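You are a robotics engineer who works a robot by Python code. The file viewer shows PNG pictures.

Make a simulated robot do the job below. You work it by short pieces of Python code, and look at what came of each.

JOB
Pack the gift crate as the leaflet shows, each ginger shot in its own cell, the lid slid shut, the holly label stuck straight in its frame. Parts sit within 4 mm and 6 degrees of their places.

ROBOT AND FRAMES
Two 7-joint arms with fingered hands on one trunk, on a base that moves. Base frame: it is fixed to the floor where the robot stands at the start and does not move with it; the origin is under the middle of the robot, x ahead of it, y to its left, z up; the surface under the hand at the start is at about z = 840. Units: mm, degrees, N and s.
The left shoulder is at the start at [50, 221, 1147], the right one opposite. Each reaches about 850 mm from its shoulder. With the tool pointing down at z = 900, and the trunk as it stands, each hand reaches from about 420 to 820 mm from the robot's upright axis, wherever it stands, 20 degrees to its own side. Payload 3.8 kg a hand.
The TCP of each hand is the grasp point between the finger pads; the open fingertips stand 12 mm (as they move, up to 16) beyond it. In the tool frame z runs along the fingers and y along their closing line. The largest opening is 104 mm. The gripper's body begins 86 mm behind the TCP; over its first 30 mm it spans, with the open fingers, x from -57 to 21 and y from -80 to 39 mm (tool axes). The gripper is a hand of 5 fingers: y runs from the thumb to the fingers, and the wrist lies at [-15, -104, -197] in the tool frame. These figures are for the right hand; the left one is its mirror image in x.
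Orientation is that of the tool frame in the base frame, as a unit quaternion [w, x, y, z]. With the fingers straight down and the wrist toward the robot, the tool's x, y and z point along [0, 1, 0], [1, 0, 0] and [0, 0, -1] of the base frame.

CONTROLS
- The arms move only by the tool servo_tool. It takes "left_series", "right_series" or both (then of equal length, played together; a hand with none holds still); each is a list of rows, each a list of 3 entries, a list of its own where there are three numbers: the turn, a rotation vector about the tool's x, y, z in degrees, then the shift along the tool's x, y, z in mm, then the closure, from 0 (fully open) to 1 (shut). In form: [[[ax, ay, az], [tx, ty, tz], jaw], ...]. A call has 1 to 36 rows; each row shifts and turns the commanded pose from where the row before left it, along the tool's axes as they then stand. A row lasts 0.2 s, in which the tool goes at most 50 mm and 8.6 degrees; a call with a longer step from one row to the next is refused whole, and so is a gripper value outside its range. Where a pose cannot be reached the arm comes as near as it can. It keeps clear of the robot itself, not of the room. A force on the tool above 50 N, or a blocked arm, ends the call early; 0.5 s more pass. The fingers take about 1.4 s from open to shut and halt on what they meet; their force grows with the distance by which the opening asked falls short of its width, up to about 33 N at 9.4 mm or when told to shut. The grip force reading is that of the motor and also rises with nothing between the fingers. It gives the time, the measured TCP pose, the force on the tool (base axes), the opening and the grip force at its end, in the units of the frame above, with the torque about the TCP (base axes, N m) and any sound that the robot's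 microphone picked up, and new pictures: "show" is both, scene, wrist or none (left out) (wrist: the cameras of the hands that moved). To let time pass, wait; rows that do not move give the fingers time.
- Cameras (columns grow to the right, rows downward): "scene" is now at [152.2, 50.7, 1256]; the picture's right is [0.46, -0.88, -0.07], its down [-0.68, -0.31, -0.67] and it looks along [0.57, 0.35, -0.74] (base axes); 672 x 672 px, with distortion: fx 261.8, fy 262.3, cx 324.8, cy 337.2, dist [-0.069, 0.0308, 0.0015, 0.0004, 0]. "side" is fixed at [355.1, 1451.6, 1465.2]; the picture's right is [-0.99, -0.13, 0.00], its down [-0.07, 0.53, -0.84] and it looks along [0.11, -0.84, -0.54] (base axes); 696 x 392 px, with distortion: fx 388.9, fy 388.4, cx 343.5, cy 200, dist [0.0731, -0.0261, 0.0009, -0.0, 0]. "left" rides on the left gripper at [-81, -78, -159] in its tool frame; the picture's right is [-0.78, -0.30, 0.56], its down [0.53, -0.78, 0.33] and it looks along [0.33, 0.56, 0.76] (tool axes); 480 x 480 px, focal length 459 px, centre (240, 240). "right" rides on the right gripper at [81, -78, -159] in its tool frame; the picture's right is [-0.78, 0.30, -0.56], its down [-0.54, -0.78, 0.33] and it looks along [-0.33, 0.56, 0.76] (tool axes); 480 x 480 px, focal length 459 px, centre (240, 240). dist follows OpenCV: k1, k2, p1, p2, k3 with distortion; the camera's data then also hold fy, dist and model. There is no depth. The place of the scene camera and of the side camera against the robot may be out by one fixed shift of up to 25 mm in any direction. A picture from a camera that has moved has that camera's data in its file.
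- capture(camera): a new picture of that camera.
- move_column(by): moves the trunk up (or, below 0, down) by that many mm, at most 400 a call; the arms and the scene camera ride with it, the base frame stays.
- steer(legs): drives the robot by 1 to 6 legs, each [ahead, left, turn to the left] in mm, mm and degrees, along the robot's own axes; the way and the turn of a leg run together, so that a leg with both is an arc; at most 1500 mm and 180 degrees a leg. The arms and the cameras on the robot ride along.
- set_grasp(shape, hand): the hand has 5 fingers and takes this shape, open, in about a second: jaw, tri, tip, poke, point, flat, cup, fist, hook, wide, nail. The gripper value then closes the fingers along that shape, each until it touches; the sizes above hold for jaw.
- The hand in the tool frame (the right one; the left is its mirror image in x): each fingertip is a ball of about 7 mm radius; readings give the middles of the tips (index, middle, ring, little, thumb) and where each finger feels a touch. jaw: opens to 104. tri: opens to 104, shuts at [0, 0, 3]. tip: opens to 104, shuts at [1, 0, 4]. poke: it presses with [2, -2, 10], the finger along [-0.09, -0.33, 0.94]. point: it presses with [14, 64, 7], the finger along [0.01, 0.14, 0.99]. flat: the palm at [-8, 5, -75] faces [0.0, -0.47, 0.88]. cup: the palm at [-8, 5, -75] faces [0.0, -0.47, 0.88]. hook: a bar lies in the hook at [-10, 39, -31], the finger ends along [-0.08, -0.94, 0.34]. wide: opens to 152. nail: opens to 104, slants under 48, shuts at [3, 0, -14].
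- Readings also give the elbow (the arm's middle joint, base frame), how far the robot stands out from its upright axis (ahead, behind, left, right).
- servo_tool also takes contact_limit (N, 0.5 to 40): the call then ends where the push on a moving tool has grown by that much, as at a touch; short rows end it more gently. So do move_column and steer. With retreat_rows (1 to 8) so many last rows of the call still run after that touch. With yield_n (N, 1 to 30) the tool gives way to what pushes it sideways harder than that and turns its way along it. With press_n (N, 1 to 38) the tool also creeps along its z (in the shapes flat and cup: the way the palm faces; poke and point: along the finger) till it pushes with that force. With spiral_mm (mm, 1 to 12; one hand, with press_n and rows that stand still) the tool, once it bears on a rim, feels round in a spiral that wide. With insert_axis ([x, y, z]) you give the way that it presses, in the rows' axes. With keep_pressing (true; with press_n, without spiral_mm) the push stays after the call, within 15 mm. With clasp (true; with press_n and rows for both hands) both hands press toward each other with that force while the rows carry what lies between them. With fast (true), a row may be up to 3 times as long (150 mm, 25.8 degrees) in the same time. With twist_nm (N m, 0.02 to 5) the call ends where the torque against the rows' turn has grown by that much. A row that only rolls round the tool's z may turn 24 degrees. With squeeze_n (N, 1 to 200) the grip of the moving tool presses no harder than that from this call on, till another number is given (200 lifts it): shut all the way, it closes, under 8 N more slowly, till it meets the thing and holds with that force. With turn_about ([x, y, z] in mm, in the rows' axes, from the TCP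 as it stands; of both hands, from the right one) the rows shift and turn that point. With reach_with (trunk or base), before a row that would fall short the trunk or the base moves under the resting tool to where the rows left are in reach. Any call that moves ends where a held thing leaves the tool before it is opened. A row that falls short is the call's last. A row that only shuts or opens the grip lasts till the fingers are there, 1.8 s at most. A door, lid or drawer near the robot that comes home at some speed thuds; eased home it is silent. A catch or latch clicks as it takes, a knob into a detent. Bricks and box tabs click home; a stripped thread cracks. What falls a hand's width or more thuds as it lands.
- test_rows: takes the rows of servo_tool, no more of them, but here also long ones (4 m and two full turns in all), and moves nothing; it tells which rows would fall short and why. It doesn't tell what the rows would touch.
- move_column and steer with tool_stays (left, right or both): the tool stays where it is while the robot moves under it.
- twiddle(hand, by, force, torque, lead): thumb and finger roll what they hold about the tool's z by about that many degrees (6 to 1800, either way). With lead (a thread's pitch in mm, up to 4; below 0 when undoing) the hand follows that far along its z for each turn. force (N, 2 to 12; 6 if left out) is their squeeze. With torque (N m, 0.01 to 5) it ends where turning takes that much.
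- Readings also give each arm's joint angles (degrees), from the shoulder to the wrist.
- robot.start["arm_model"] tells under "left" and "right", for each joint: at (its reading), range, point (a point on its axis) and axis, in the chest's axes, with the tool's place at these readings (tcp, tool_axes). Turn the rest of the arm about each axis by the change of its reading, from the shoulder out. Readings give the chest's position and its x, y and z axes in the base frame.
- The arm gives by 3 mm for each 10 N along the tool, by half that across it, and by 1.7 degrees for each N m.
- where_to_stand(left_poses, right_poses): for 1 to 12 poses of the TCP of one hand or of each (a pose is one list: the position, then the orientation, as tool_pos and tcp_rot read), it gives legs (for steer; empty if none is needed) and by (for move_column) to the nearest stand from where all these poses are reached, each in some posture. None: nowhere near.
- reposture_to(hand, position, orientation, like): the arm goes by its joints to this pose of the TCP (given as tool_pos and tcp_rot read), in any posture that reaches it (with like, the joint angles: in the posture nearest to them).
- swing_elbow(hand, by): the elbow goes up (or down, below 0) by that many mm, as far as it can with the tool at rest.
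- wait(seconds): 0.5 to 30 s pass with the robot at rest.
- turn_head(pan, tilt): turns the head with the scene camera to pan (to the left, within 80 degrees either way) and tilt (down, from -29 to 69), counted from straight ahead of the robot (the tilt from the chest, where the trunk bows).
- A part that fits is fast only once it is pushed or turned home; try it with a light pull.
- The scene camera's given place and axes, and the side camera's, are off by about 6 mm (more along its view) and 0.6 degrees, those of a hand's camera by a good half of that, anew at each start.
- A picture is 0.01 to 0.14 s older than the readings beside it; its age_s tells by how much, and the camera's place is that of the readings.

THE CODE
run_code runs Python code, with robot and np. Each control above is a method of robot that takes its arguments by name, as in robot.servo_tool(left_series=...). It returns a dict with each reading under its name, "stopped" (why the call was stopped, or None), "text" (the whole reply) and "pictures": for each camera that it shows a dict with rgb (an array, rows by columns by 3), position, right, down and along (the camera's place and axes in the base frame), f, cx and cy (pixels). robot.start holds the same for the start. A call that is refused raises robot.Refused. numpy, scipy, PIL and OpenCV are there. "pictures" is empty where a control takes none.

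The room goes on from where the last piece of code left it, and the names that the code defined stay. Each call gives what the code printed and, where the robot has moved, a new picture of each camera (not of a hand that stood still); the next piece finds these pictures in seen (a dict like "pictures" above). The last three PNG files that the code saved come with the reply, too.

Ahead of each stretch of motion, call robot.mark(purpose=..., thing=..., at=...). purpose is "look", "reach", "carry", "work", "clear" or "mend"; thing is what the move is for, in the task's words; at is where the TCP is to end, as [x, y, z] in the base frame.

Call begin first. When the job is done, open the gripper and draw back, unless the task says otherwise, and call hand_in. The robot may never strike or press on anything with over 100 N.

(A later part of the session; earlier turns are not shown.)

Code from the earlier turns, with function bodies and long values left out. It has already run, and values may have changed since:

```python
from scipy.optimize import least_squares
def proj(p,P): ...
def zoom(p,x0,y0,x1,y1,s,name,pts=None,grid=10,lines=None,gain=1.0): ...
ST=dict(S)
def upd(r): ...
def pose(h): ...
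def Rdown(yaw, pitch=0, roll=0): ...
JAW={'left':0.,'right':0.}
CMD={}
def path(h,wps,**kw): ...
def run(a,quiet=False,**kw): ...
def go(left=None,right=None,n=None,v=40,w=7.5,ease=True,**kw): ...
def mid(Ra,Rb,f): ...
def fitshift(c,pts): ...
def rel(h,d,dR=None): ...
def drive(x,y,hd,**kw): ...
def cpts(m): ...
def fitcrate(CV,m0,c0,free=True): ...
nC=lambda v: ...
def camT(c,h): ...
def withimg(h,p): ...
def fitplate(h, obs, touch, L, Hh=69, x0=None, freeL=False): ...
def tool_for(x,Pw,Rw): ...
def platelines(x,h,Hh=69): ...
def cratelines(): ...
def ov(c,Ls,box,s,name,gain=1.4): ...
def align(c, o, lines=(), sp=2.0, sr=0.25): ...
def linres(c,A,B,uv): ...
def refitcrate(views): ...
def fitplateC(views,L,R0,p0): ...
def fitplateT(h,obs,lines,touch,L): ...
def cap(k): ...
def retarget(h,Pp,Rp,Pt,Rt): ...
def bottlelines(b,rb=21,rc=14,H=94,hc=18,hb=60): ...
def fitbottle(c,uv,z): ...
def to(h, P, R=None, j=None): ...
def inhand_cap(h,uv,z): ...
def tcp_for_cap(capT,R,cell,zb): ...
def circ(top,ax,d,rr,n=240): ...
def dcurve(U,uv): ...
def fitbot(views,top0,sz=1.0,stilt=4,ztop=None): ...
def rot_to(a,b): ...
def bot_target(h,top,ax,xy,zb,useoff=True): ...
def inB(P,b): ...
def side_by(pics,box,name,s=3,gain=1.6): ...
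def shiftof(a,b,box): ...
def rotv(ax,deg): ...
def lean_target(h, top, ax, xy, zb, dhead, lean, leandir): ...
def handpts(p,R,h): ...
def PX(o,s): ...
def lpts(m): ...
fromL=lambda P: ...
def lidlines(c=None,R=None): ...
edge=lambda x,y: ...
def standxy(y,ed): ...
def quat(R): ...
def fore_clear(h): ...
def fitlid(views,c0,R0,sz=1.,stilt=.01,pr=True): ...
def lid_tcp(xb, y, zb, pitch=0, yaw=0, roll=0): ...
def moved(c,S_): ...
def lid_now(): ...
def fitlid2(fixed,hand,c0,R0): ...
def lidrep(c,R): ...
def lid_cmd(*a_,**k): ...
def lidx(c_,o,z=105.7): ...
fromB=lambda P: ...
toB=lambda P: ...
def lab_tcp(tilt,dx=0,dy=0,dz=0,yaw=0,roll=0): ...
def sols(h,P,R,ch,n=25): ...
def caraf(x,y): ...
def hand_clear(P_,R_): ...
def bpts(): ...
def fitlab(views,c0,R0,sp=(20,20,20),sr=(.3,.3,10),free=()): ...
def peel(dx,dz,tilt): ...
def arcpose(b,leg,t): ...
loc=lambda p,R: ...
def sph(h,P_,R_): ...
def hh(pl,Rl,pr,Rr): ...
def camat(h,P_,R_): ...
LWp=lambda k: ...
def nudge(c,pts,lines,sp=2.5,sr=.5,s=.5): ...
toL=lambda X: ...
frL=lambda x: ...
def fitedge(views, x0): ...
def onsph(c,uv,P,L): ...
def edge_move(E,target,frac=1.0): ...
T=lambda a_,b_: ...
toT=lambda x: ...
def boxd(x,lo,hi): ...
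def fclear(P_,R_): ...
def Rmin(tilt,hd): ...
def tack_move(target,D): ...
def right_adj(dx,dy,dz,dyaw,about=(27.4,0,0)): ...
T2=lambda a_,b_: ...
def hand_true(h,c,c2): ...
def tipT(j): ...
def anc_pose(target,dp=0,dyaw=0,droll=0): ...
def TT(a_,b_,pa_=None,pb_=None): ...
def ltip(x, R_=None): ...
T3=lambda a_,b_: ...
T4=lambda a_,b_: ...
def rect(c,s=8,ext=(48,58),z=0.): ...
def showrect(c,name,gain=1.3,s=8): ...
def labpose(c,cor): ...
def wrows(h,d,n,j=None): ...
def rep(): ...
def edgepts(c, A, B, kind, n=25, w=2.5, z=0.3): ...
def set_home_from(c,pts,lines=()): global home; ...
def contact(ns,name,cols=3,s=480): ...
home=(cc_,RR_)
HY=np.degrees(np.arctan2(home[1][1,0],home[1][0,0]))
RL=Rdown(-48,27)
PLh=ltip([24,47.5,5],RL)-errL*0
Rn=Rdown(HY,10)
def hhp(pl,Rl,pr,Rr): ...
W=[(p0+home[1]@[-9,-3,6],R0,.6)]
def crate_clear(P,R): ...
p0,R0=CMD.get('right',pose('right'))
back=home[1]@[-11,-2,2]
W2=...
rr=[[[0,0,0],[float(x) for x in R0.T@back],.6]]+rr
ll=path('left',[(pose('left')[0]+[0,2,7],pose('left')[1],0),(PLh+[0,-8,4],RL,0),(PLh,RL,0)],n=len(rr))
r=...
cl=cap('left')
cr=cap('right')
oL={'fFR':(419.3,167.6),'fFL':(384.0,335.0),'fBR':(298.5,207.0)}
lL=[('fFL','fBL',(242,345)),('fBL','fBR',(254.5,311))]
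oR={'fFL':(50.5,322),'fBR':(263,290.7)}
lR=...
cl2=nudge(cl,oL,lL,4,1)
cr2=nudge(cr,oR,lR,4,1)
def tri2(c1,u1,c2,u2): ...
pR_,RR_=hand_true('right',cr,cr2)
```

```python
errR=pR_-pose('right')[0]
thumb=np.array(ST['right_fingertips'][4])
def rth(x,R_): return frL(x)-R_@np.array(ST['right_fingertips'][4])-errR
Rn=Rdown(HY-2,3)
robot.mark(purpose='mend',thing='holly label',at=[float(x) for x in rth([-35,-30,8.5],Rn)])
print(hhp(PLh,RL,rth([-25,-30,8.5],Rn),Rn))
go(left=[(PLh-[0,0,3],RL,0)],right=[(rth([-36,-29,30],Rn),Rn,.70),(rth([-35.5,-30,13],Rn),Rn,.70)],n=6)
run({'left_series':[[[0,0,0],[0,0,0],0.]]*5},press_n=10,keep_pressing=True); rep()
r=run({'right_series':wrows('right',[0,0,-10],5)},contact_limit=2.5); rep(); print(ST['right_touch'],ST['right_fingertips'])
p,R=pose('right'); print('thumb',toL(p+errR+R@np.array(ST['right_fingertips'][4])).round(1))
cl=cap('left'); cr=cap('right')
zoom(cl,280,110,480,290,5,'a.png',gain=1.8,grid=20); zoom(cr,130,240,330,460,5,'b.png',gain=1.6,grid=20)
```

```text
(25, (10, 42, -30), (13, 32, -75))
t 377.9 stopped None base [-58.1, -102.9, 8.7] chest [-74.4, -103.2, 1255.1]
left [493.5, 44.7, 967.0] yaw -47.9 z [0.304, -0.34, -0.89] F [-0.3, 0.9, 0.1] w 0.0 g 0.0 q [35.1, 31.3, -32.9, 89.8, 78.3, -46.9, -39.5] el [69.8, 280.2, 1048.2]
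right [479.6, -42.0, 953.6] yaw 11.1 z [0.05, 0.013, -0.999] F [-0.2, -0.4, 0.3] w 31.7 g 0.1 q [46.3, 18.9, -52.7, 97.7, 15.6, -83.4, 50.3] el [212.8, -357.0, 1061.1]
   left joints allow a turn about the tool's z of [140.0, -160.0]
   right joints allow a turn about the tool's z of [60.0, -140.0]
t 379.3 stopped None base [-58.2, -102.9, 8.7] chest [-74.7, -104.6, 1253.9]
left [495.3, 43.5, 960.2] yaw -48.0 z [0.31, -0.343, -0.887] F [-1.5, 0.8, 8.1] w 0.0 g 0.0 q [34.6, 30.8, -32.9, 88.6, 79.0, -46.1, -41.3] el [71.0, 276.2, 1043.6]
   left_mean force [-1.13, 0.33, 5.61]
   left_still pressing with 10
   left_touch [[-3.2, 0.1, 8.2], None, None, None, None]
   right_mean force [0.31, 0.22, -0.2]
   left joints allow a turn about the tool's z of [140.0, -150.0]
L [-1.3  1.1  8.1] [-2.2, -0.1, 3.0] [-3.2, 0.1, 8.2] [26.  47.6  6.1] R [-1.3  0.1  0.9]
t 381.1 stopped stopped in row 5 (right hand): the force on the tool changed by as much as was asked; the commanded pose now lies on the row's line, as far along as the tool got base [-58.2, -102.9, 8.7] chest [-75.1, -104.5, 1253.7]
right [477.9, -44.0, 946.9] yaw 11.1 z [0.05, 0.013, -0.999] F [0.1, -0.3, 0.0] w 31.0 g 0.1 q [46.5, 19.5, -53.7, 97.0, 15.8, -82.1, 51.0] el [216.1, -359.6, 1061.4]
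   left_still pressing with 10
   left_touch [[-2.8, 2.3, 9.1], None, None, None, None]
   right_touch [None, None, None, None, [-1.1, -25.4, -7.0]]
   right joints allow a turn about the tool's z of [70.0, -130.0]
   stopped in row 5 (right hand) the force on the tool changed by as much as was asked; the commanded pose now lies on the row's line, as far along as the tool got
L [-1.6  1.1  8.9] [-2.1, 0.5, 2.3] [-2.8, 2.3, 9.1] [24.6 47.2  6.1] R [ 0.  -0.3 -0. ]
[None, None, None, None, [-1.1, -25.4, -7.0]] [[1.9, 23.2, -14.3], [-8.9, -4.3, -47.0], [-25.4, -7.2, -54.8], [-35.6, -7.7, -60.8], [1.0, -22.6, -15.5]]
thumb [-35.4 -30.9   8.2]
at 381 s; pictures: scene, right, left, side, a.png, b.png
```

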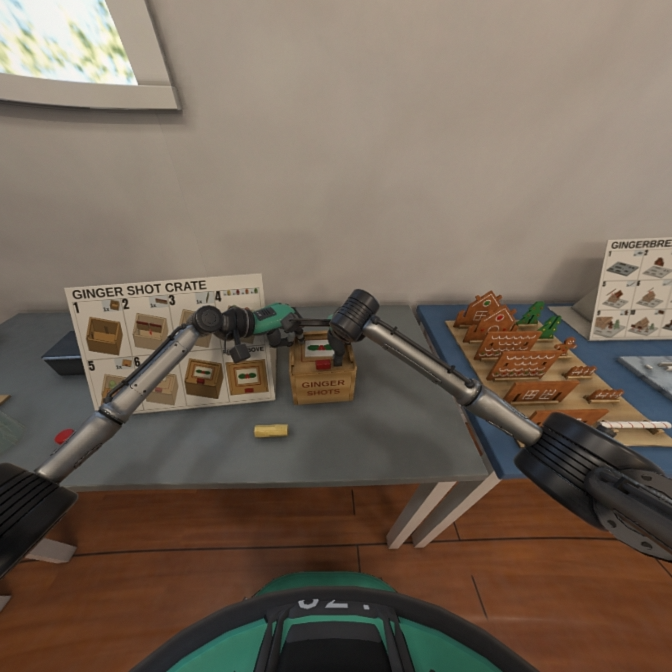

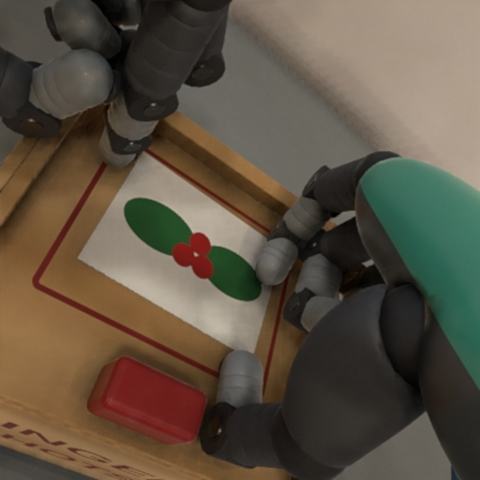

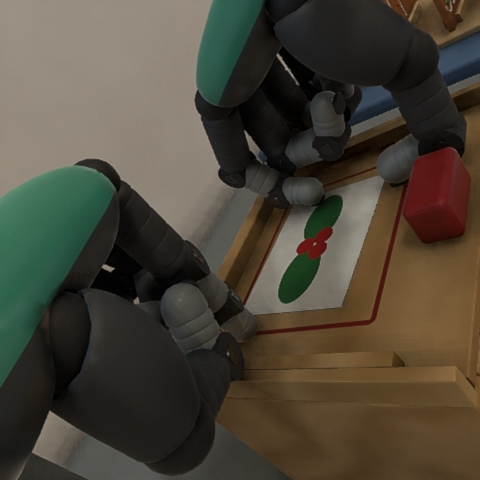

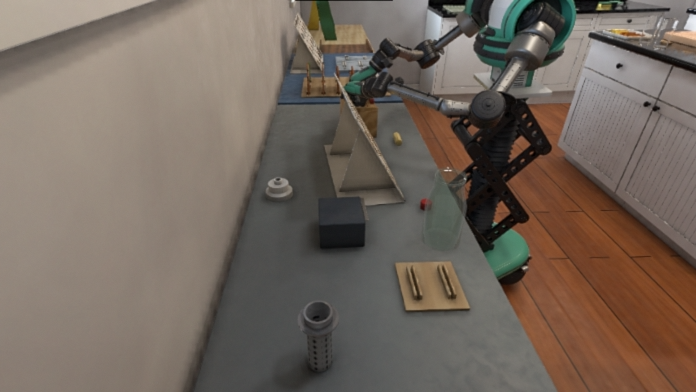

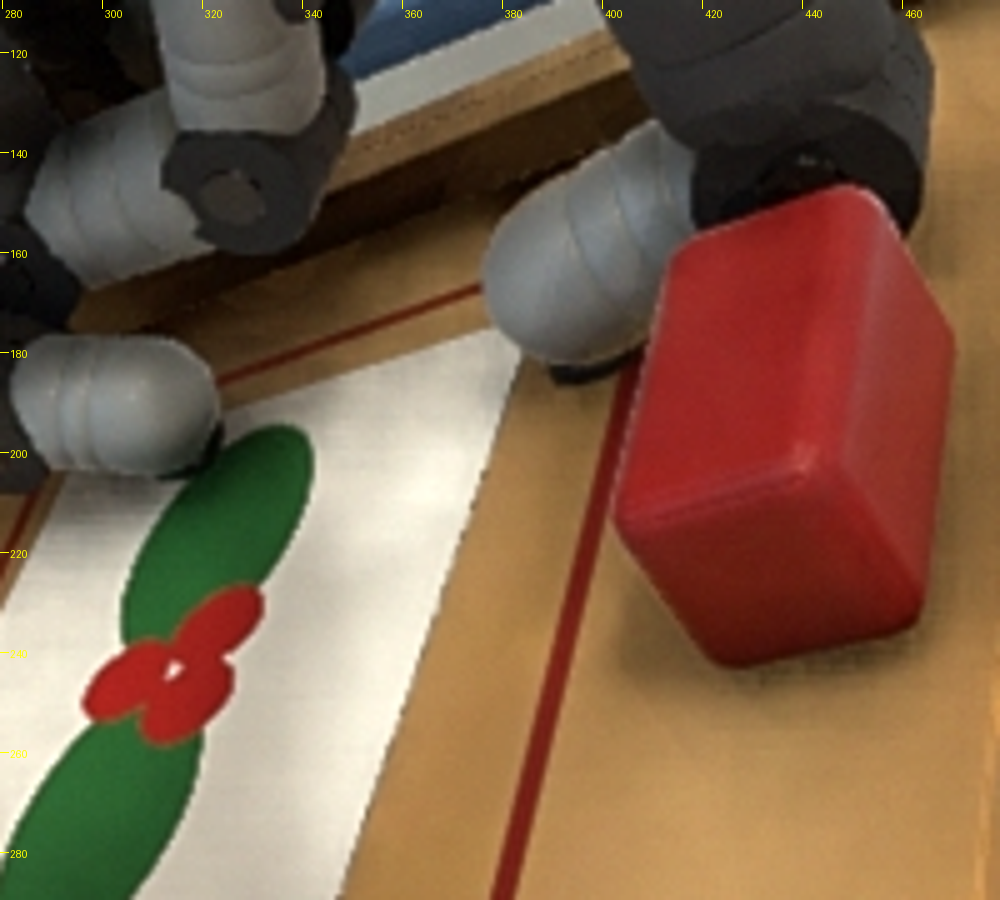

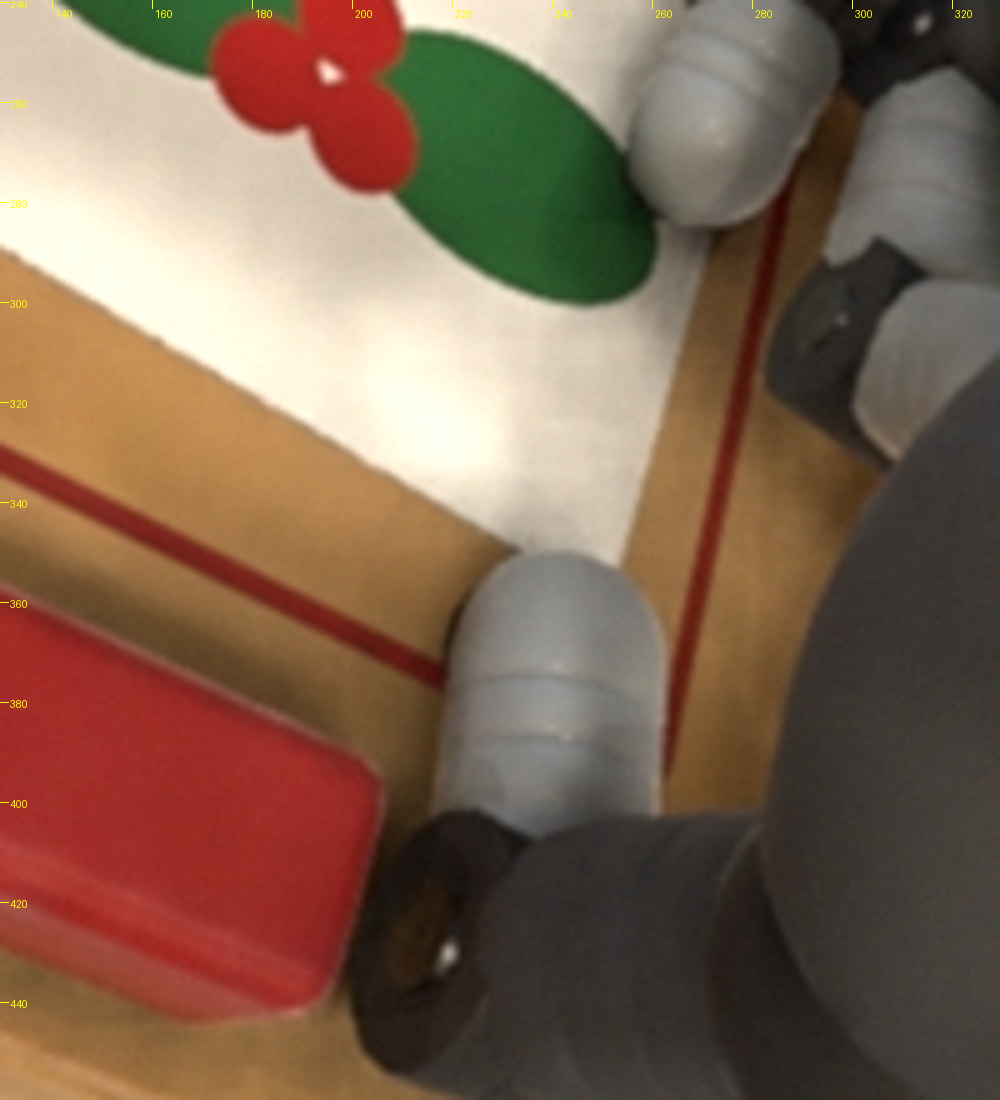

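```python
robot.mark(purpose='mend',thing='holly label',at=[float(x) for x in rth([-24,-30.5,8.2],Rdown(HY-2,1))])
def thn():
    p,R=pose('right'); F=home[1].T@np.array(ST['right_wrist_force'])
    print('thumb',toL(p+errR+R@np.array(ST['right_fingertips'][4])).round(1),'index',toL(p+errR+R@np.array(ST['right_fingertips'][0])).round(1),'F',F.round(1),'touch',ST.get('right_touch'),'w',ST['right_width'],'LF',(home[1].T@np.array(ST['left_wrist_force'])).round(1))
rows=[[[1.0,0,0],[0,1.0,.4],.70]]*2+[[[0,0,0],[0,1.0,0],.70]]*10
r=run({'right_series':rows},press_n=3,contact_limit=7); thn()
cl=cap('left'); cr=cap('right')
zoom(cl,280,110,480,290,5,'a.png',gain=1.8,grid=20); zoom(cr,130,240,330,460,5,'b.png',gain=1.6,grid=20)
```

```text
t 383.3 stopped stopped in row 9 (right hand): the force on the tool changed by as much as was asked; the commanded pose now lies on the row's line, as far along as the tool got base [-58.2, -102.9, 8.7] chest [-76.7, -105.7, 1254.0]
right [484.3, -42.4, 946.8] yaw 11.3 z [0.018, 0.009, -1.0] F [-3.6, -1.4, 2.7] w 32.1 g 0.0 q [47.5, 18.3, -53.0, 94.2, 17.8, -82.3, 49.5] el [221.8, -352.8, 1064.0]
   left_still pressing with 10
   left_touch [[-3.5, 3.4, 10.1], None, None, None, None]
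   right_touch [[5.9, 19.1, -7.3], None, None, None, [-0.4, -20.9, -6.9]]
   right joints allow a turn about the tool's z of [70.0, -120.0]
   stopped in row 9 (right hand) the force on the tool changed by as much as was asked; the commanded pose now lies on the row's line, as far along as the tool got
thumb [-31.3 -29.9   8.4] index [ 17.5 -31.5   8.5] F [-3.8 -0.5  2.7] touch [[5.9, 19.1, -7.3], None, None, None, [-0.4, -20.9, -6.9]] w 32.1 LF [-1.5  2.1 10.1]
at 383 s; pictures: scene, right, side, a.png, b.png
```

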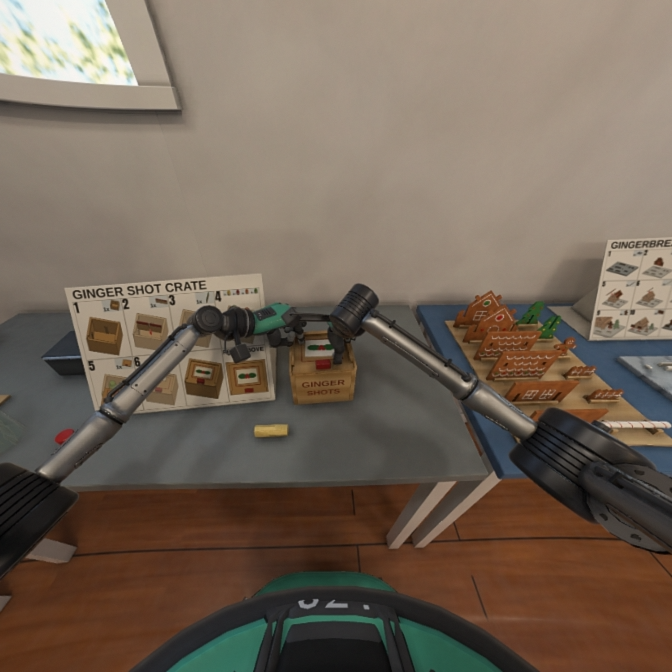

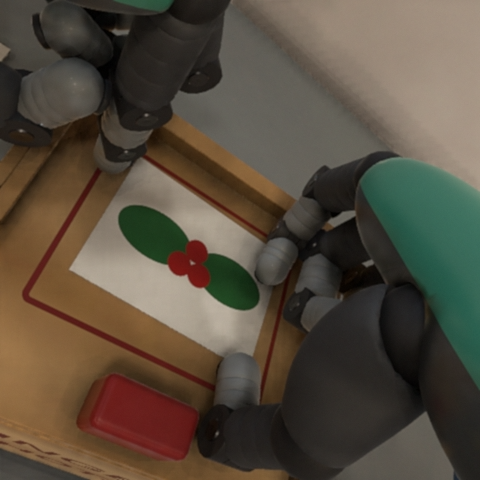

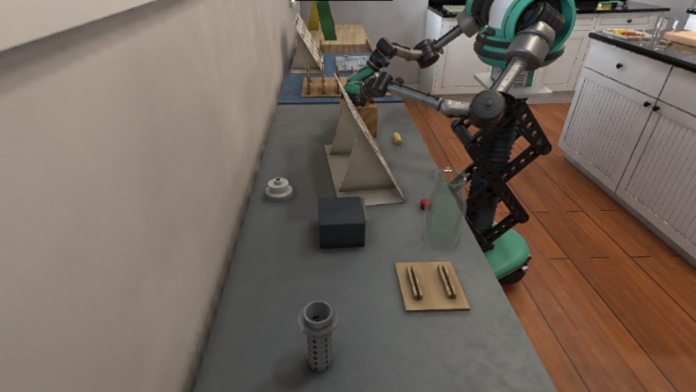

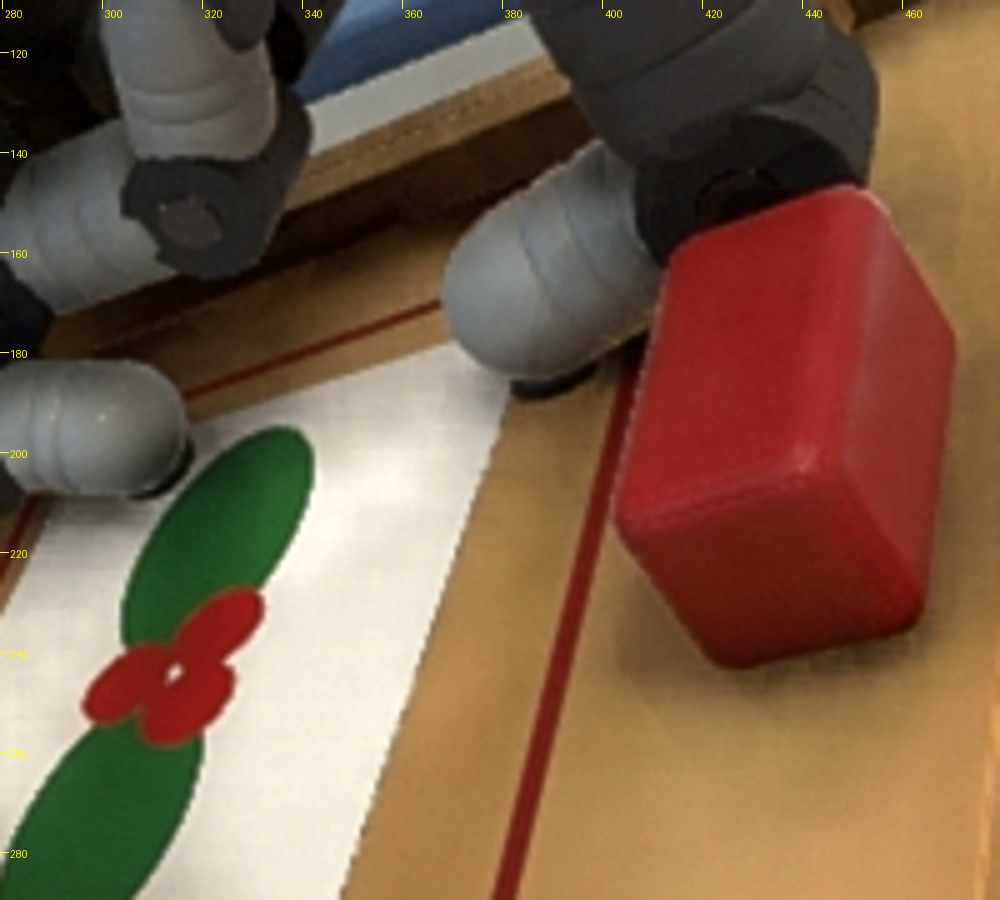

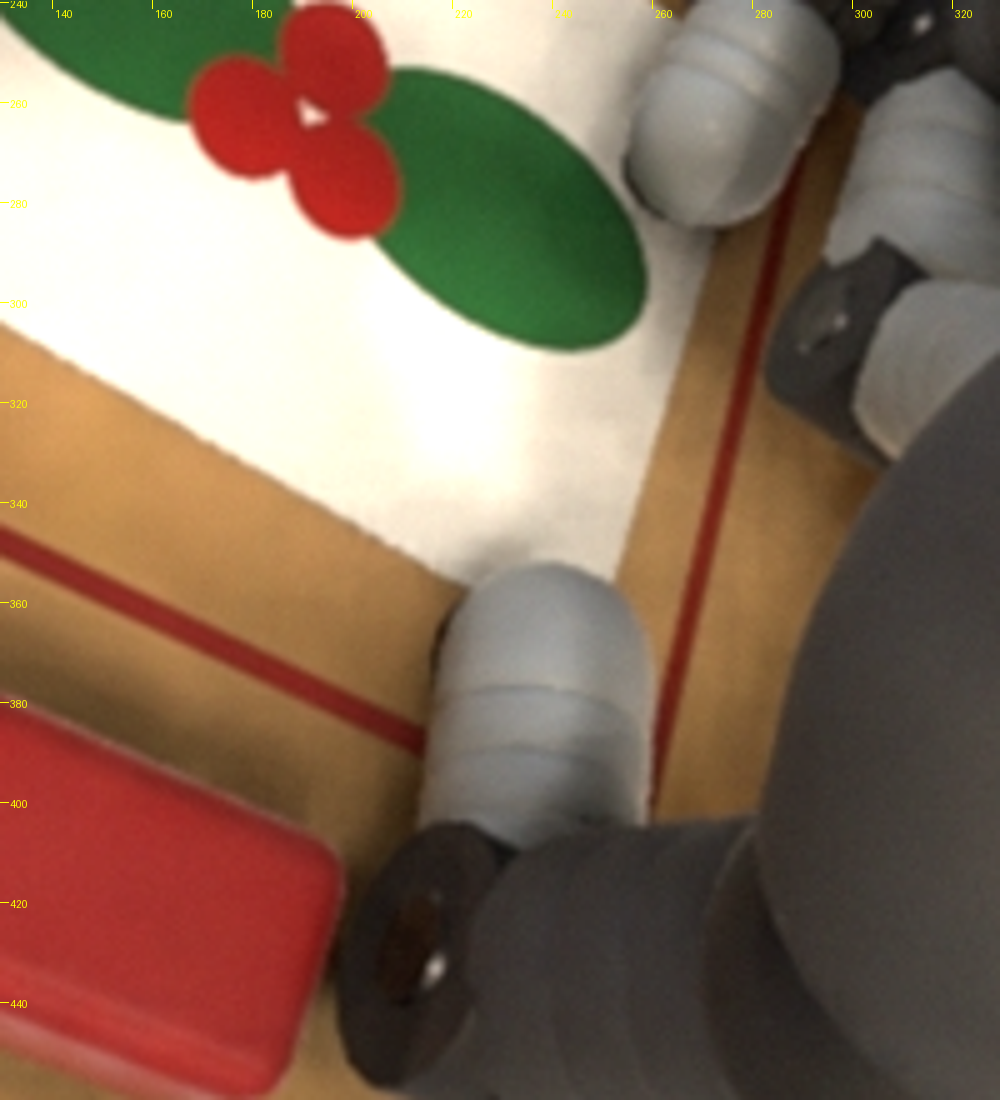

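```python
z0=[[0,0,0],[0,0,0],.70]
rows=[[[0,0,0],[0,1.0,0],.70]]*2+[[[0,0,0],[0,.1,-.7],.70]]*4+[z0]*2
r=run({'right_series':rows},quiet=True); print(r['stopped'],home[1].T@np.array(r['right_mean force'])); thn()
cl=cap('left'); cr=cap('right')
zoom(cl,330,130,430,230,9,'a.png',gain=1.8,grid=20); zoom(cr,130,240,330,460,5,'b.png',gain=1.6,grid=20)
```

```text
None [-5.12 -1.44 -1.34]
thumb [-28.4 -30.    7. ] index [ 18.8 -31.6   8.4] F [-5.4 -0.7 -1.1] touch [None, None, None, None, [-2.2, -19.2, -7.1]] w 31.6 LF [-0.3  0.9 10.2]
at 385 s; pictures: scene, side, a.png, b.png
```

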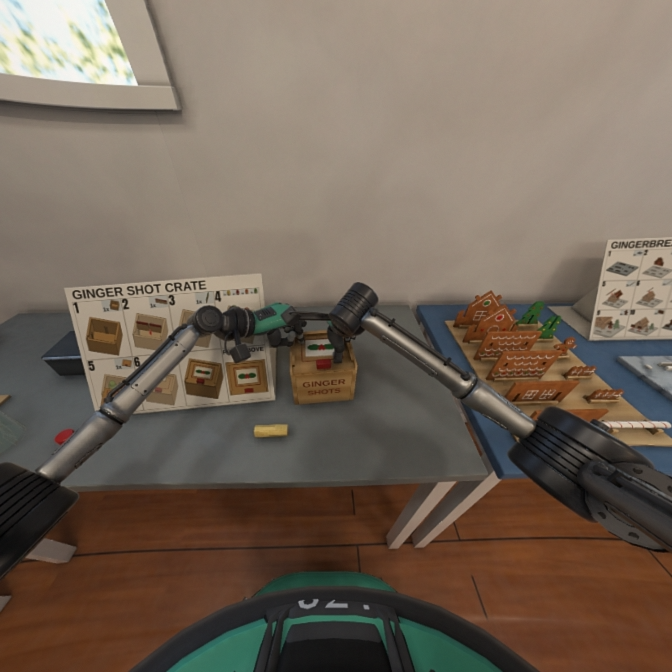

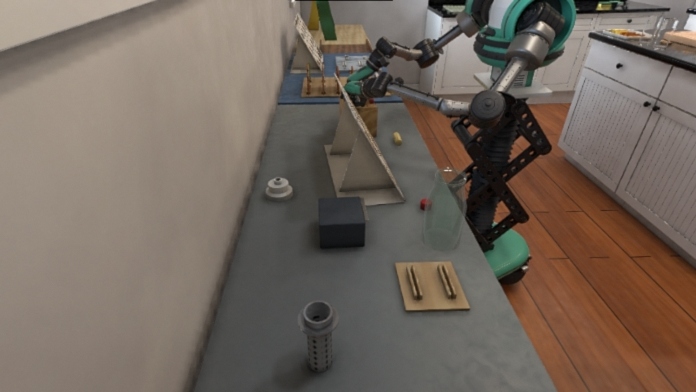

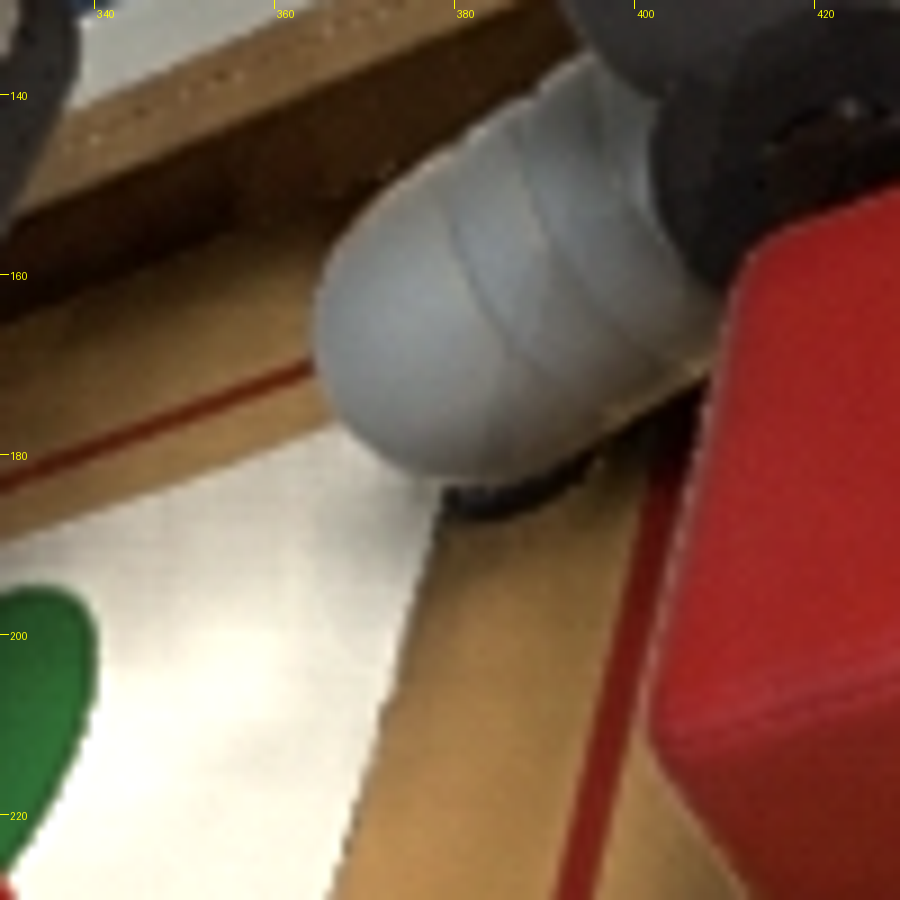

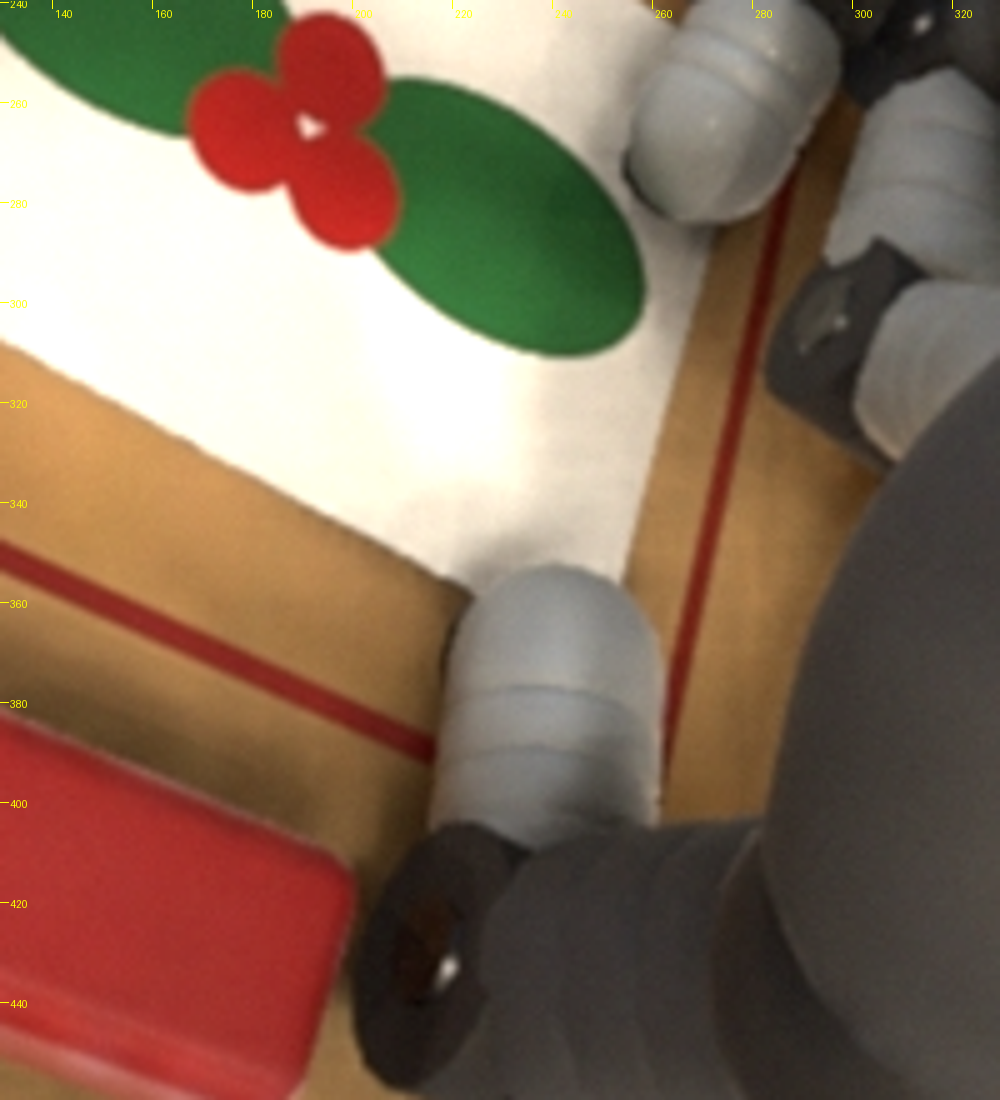

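```python
rows=[[[0,0,0],[0,.25,-.6],.70]]*3+[z0]*2
r=run({'right_series':rows},quiet=True); print(r['stopped'],home[1].T@np.array(r['right_mean force'])); thn()
cl=cap('left'); cr=cap('right')
zoom(cl,330,130,430,230,9,'a.png',gain=1.8,grid=20); zoom(cr,130,240,330,460,5,'b.png',gain=1.6,grid=20)
```

```text
None [-0.95 -0.45  0.09]
thumb [-21.  -28.5  12.9] index [ 21.9 -31.6  11.9] F [-1.   0.4 -0.1] touch [None, None, None, None, [-2.2, -19.2, -7.1]] w 30.5 LF [ 0.1 -1.2 10.4]
at 386 s; pictures: scene, right, side, a.png, b.png
```

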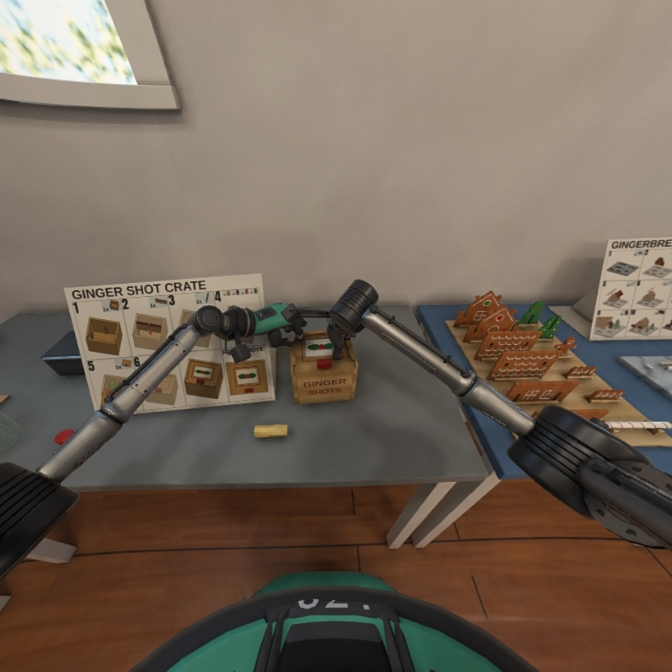

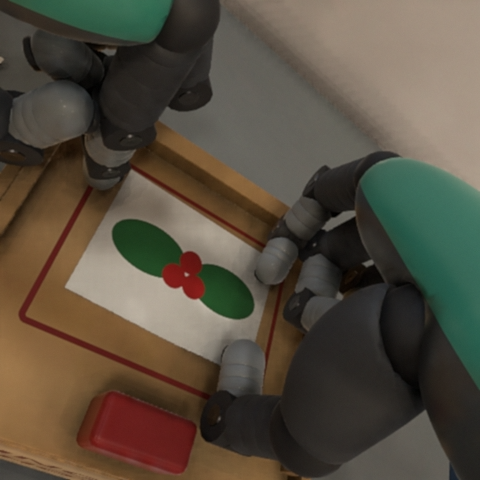

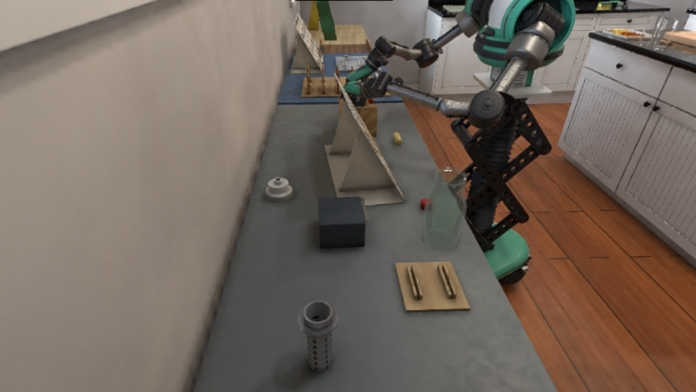

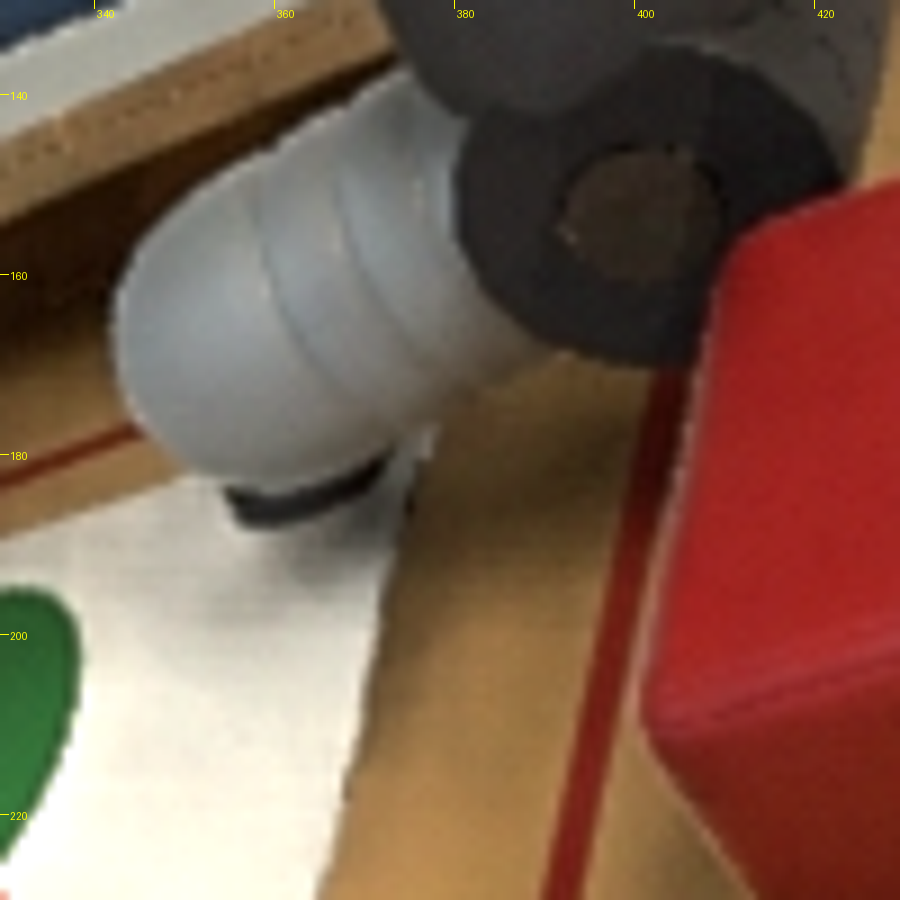

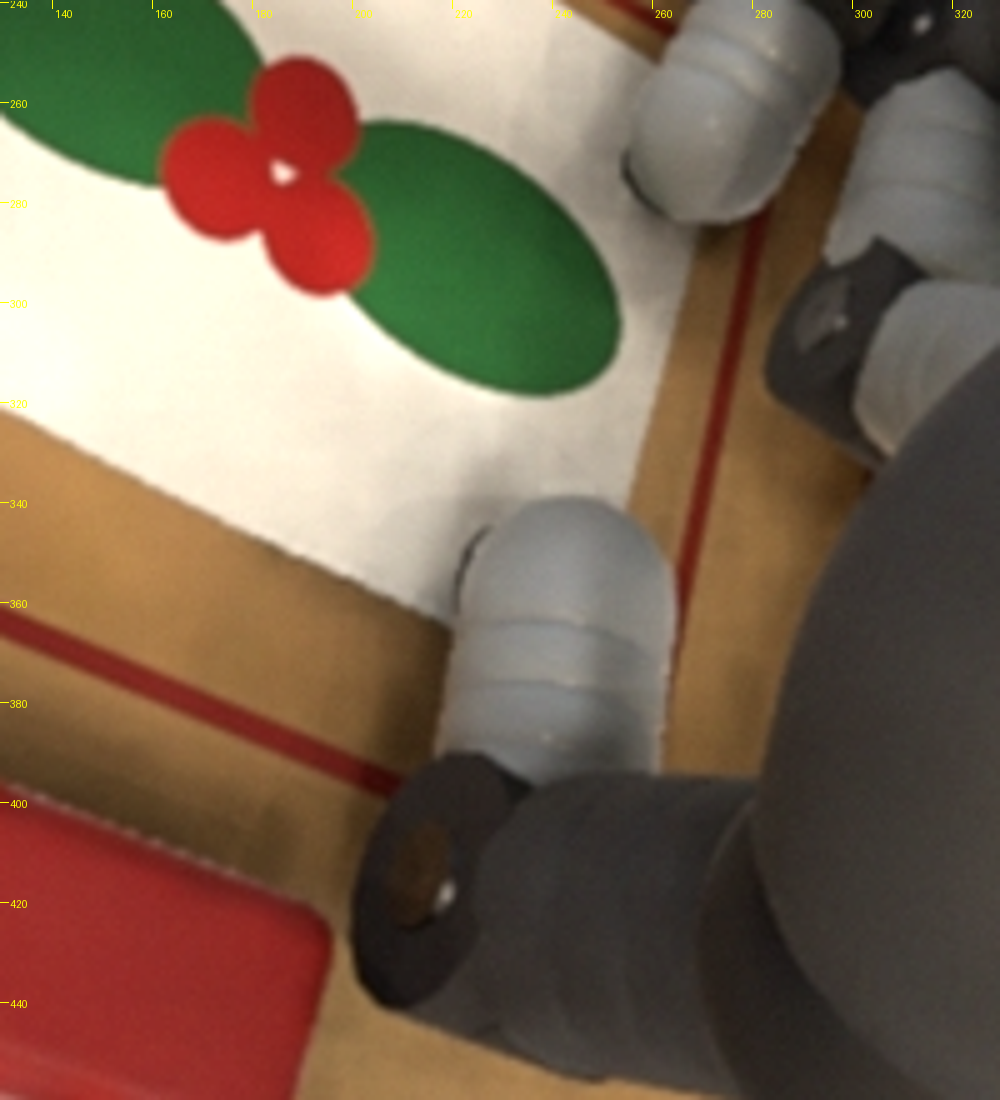

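```python
Rn=Rdown(HY-1,-2)
Pt=frL([18,-31.5,22])-errR
robot.mark(purpose='mend',thing='holly label',at=[float(x) for x in frL([18,-31.5,6])-errR])
p,R=pose('right')
go(right=[(p+[1,0,12],R,.68),(Pt+[-4,0,2],Rn,.35),(Pt,Rn,.16)],n=7); thn(); print(ST['right_fingertips'])
cl=cap('left'); cr=cap('right')
zoom(cl,160,80,480,360,3.3,'a.png',gain=1.8,grid=20); zoom(cr,0,120,360,480,3,'b.png',gain=1.6,grid=20)
```

```text
t 388.9 stopped None base [-58.1, -102.9, 8.7] chest [-76.0, -103.5, 1254.5]
right [509.4, -35.9, 973.4] yaw 12.3 z [-0.035, -0.008, -0.999] F [-0.9, 0.1, 0.5] w 85.1 g 0.0 q [53.6, 14.2, -50.6, 86.1, 22.9, -84.4, 43.8] el [237.7, -332.2, 1086.8]
   left_still pressing with 10
   left_touch [[-3.4, 2.0, 8.6], None, None, None, None]
   right joints allow a turn about the tool's z of [90.0, -100.0]
thumb [-31.3 -31.1  19.3] index [ 71.6 -32.7  14.6] F [-0.9  0.3  0.5] touch [None, None, None, None, [-2.2, -19.2, -7.1]] w 85.1 LF [-3.   2.9  9.4]
[[0.0, 51.3, 3.9], [-8.9, -4.3, -47.0], [-25.4, -7.2, -54.8], [-35.6, -7.7, -60.8], [0.1, -51.7, 2.9]]
at 389 s; pictures: scene, right, side, a.png, b.png
```

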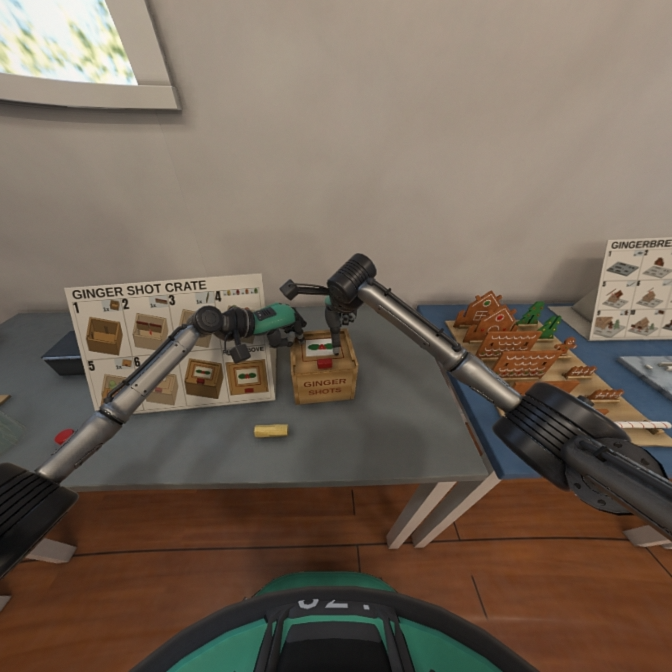

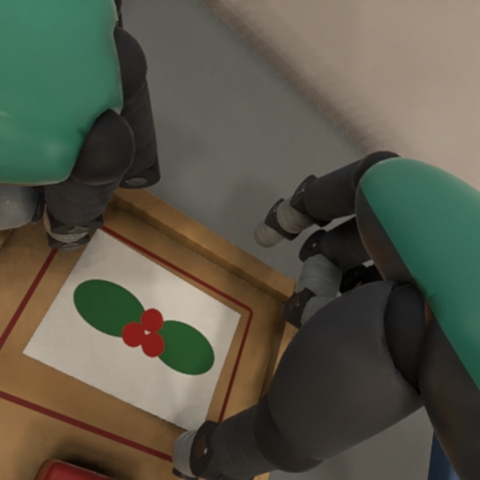

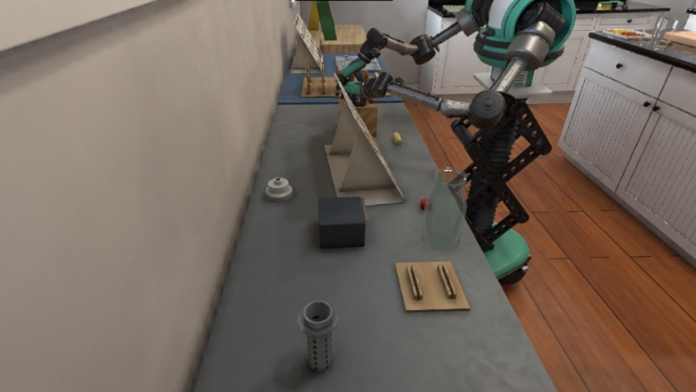

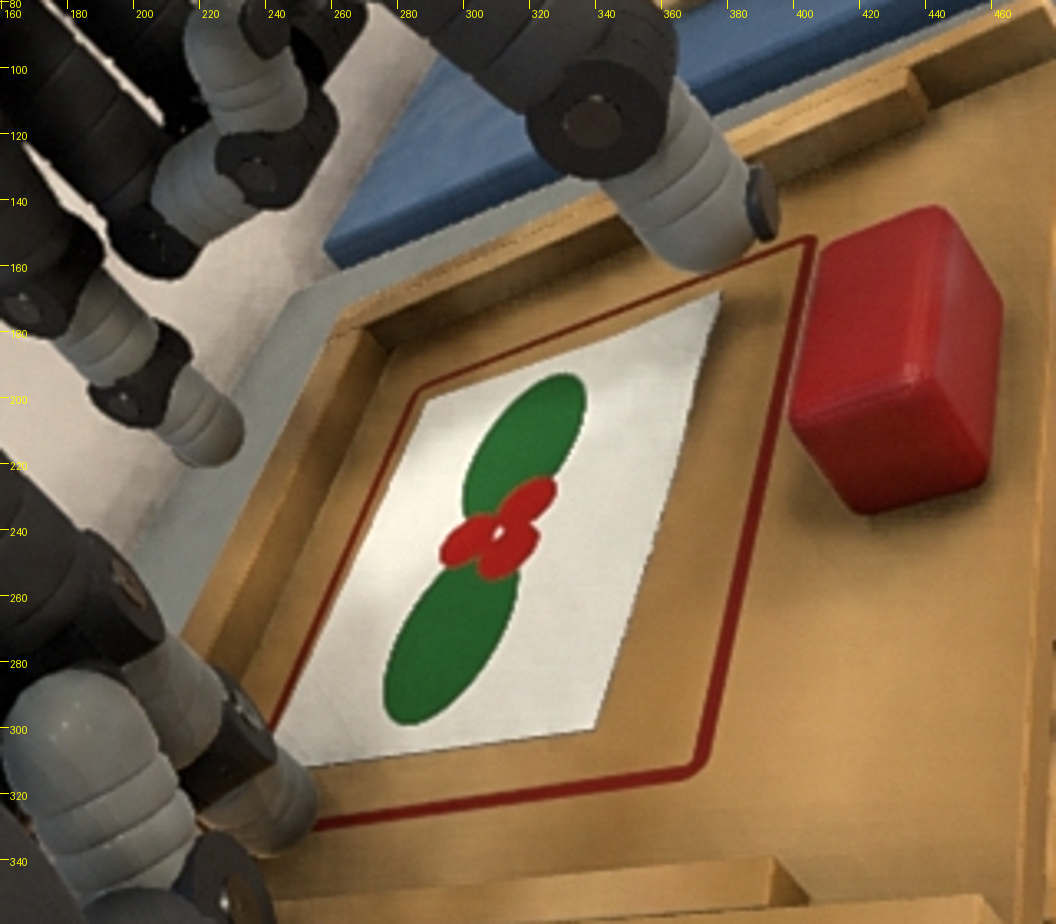

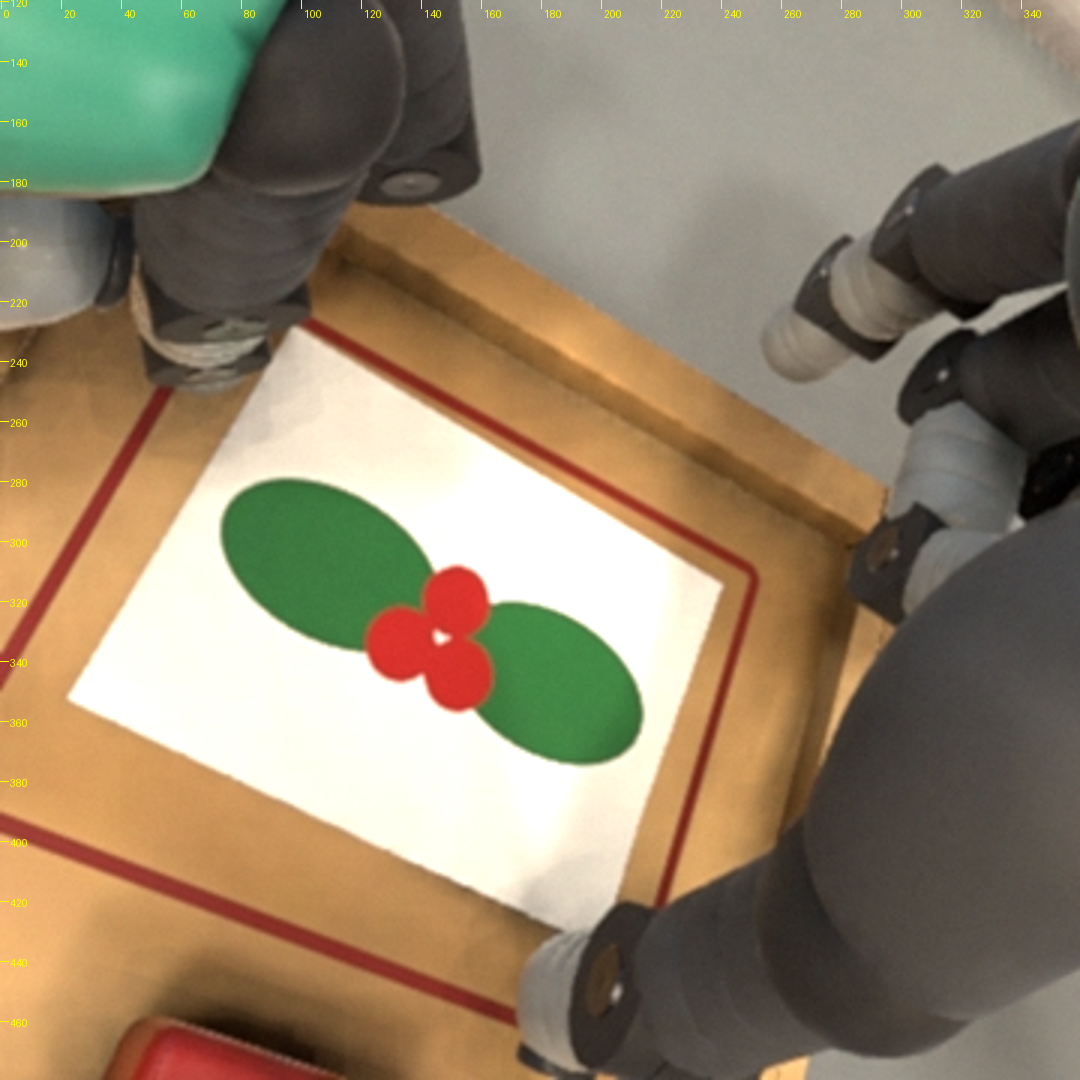

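```python
zoom(cl,310,140,410,260,9,'a.png',gain=1.9,grid=10); zoom(cr,100,350,250,480,7,'b.png',gain=1.3,grid=10)
cs=cap('scene'); zoom(cs,280,310,370,410,10,'c.png',gain=1.3)
```

```text
at 389 s; pictures: a.png, b.png, c.png
```

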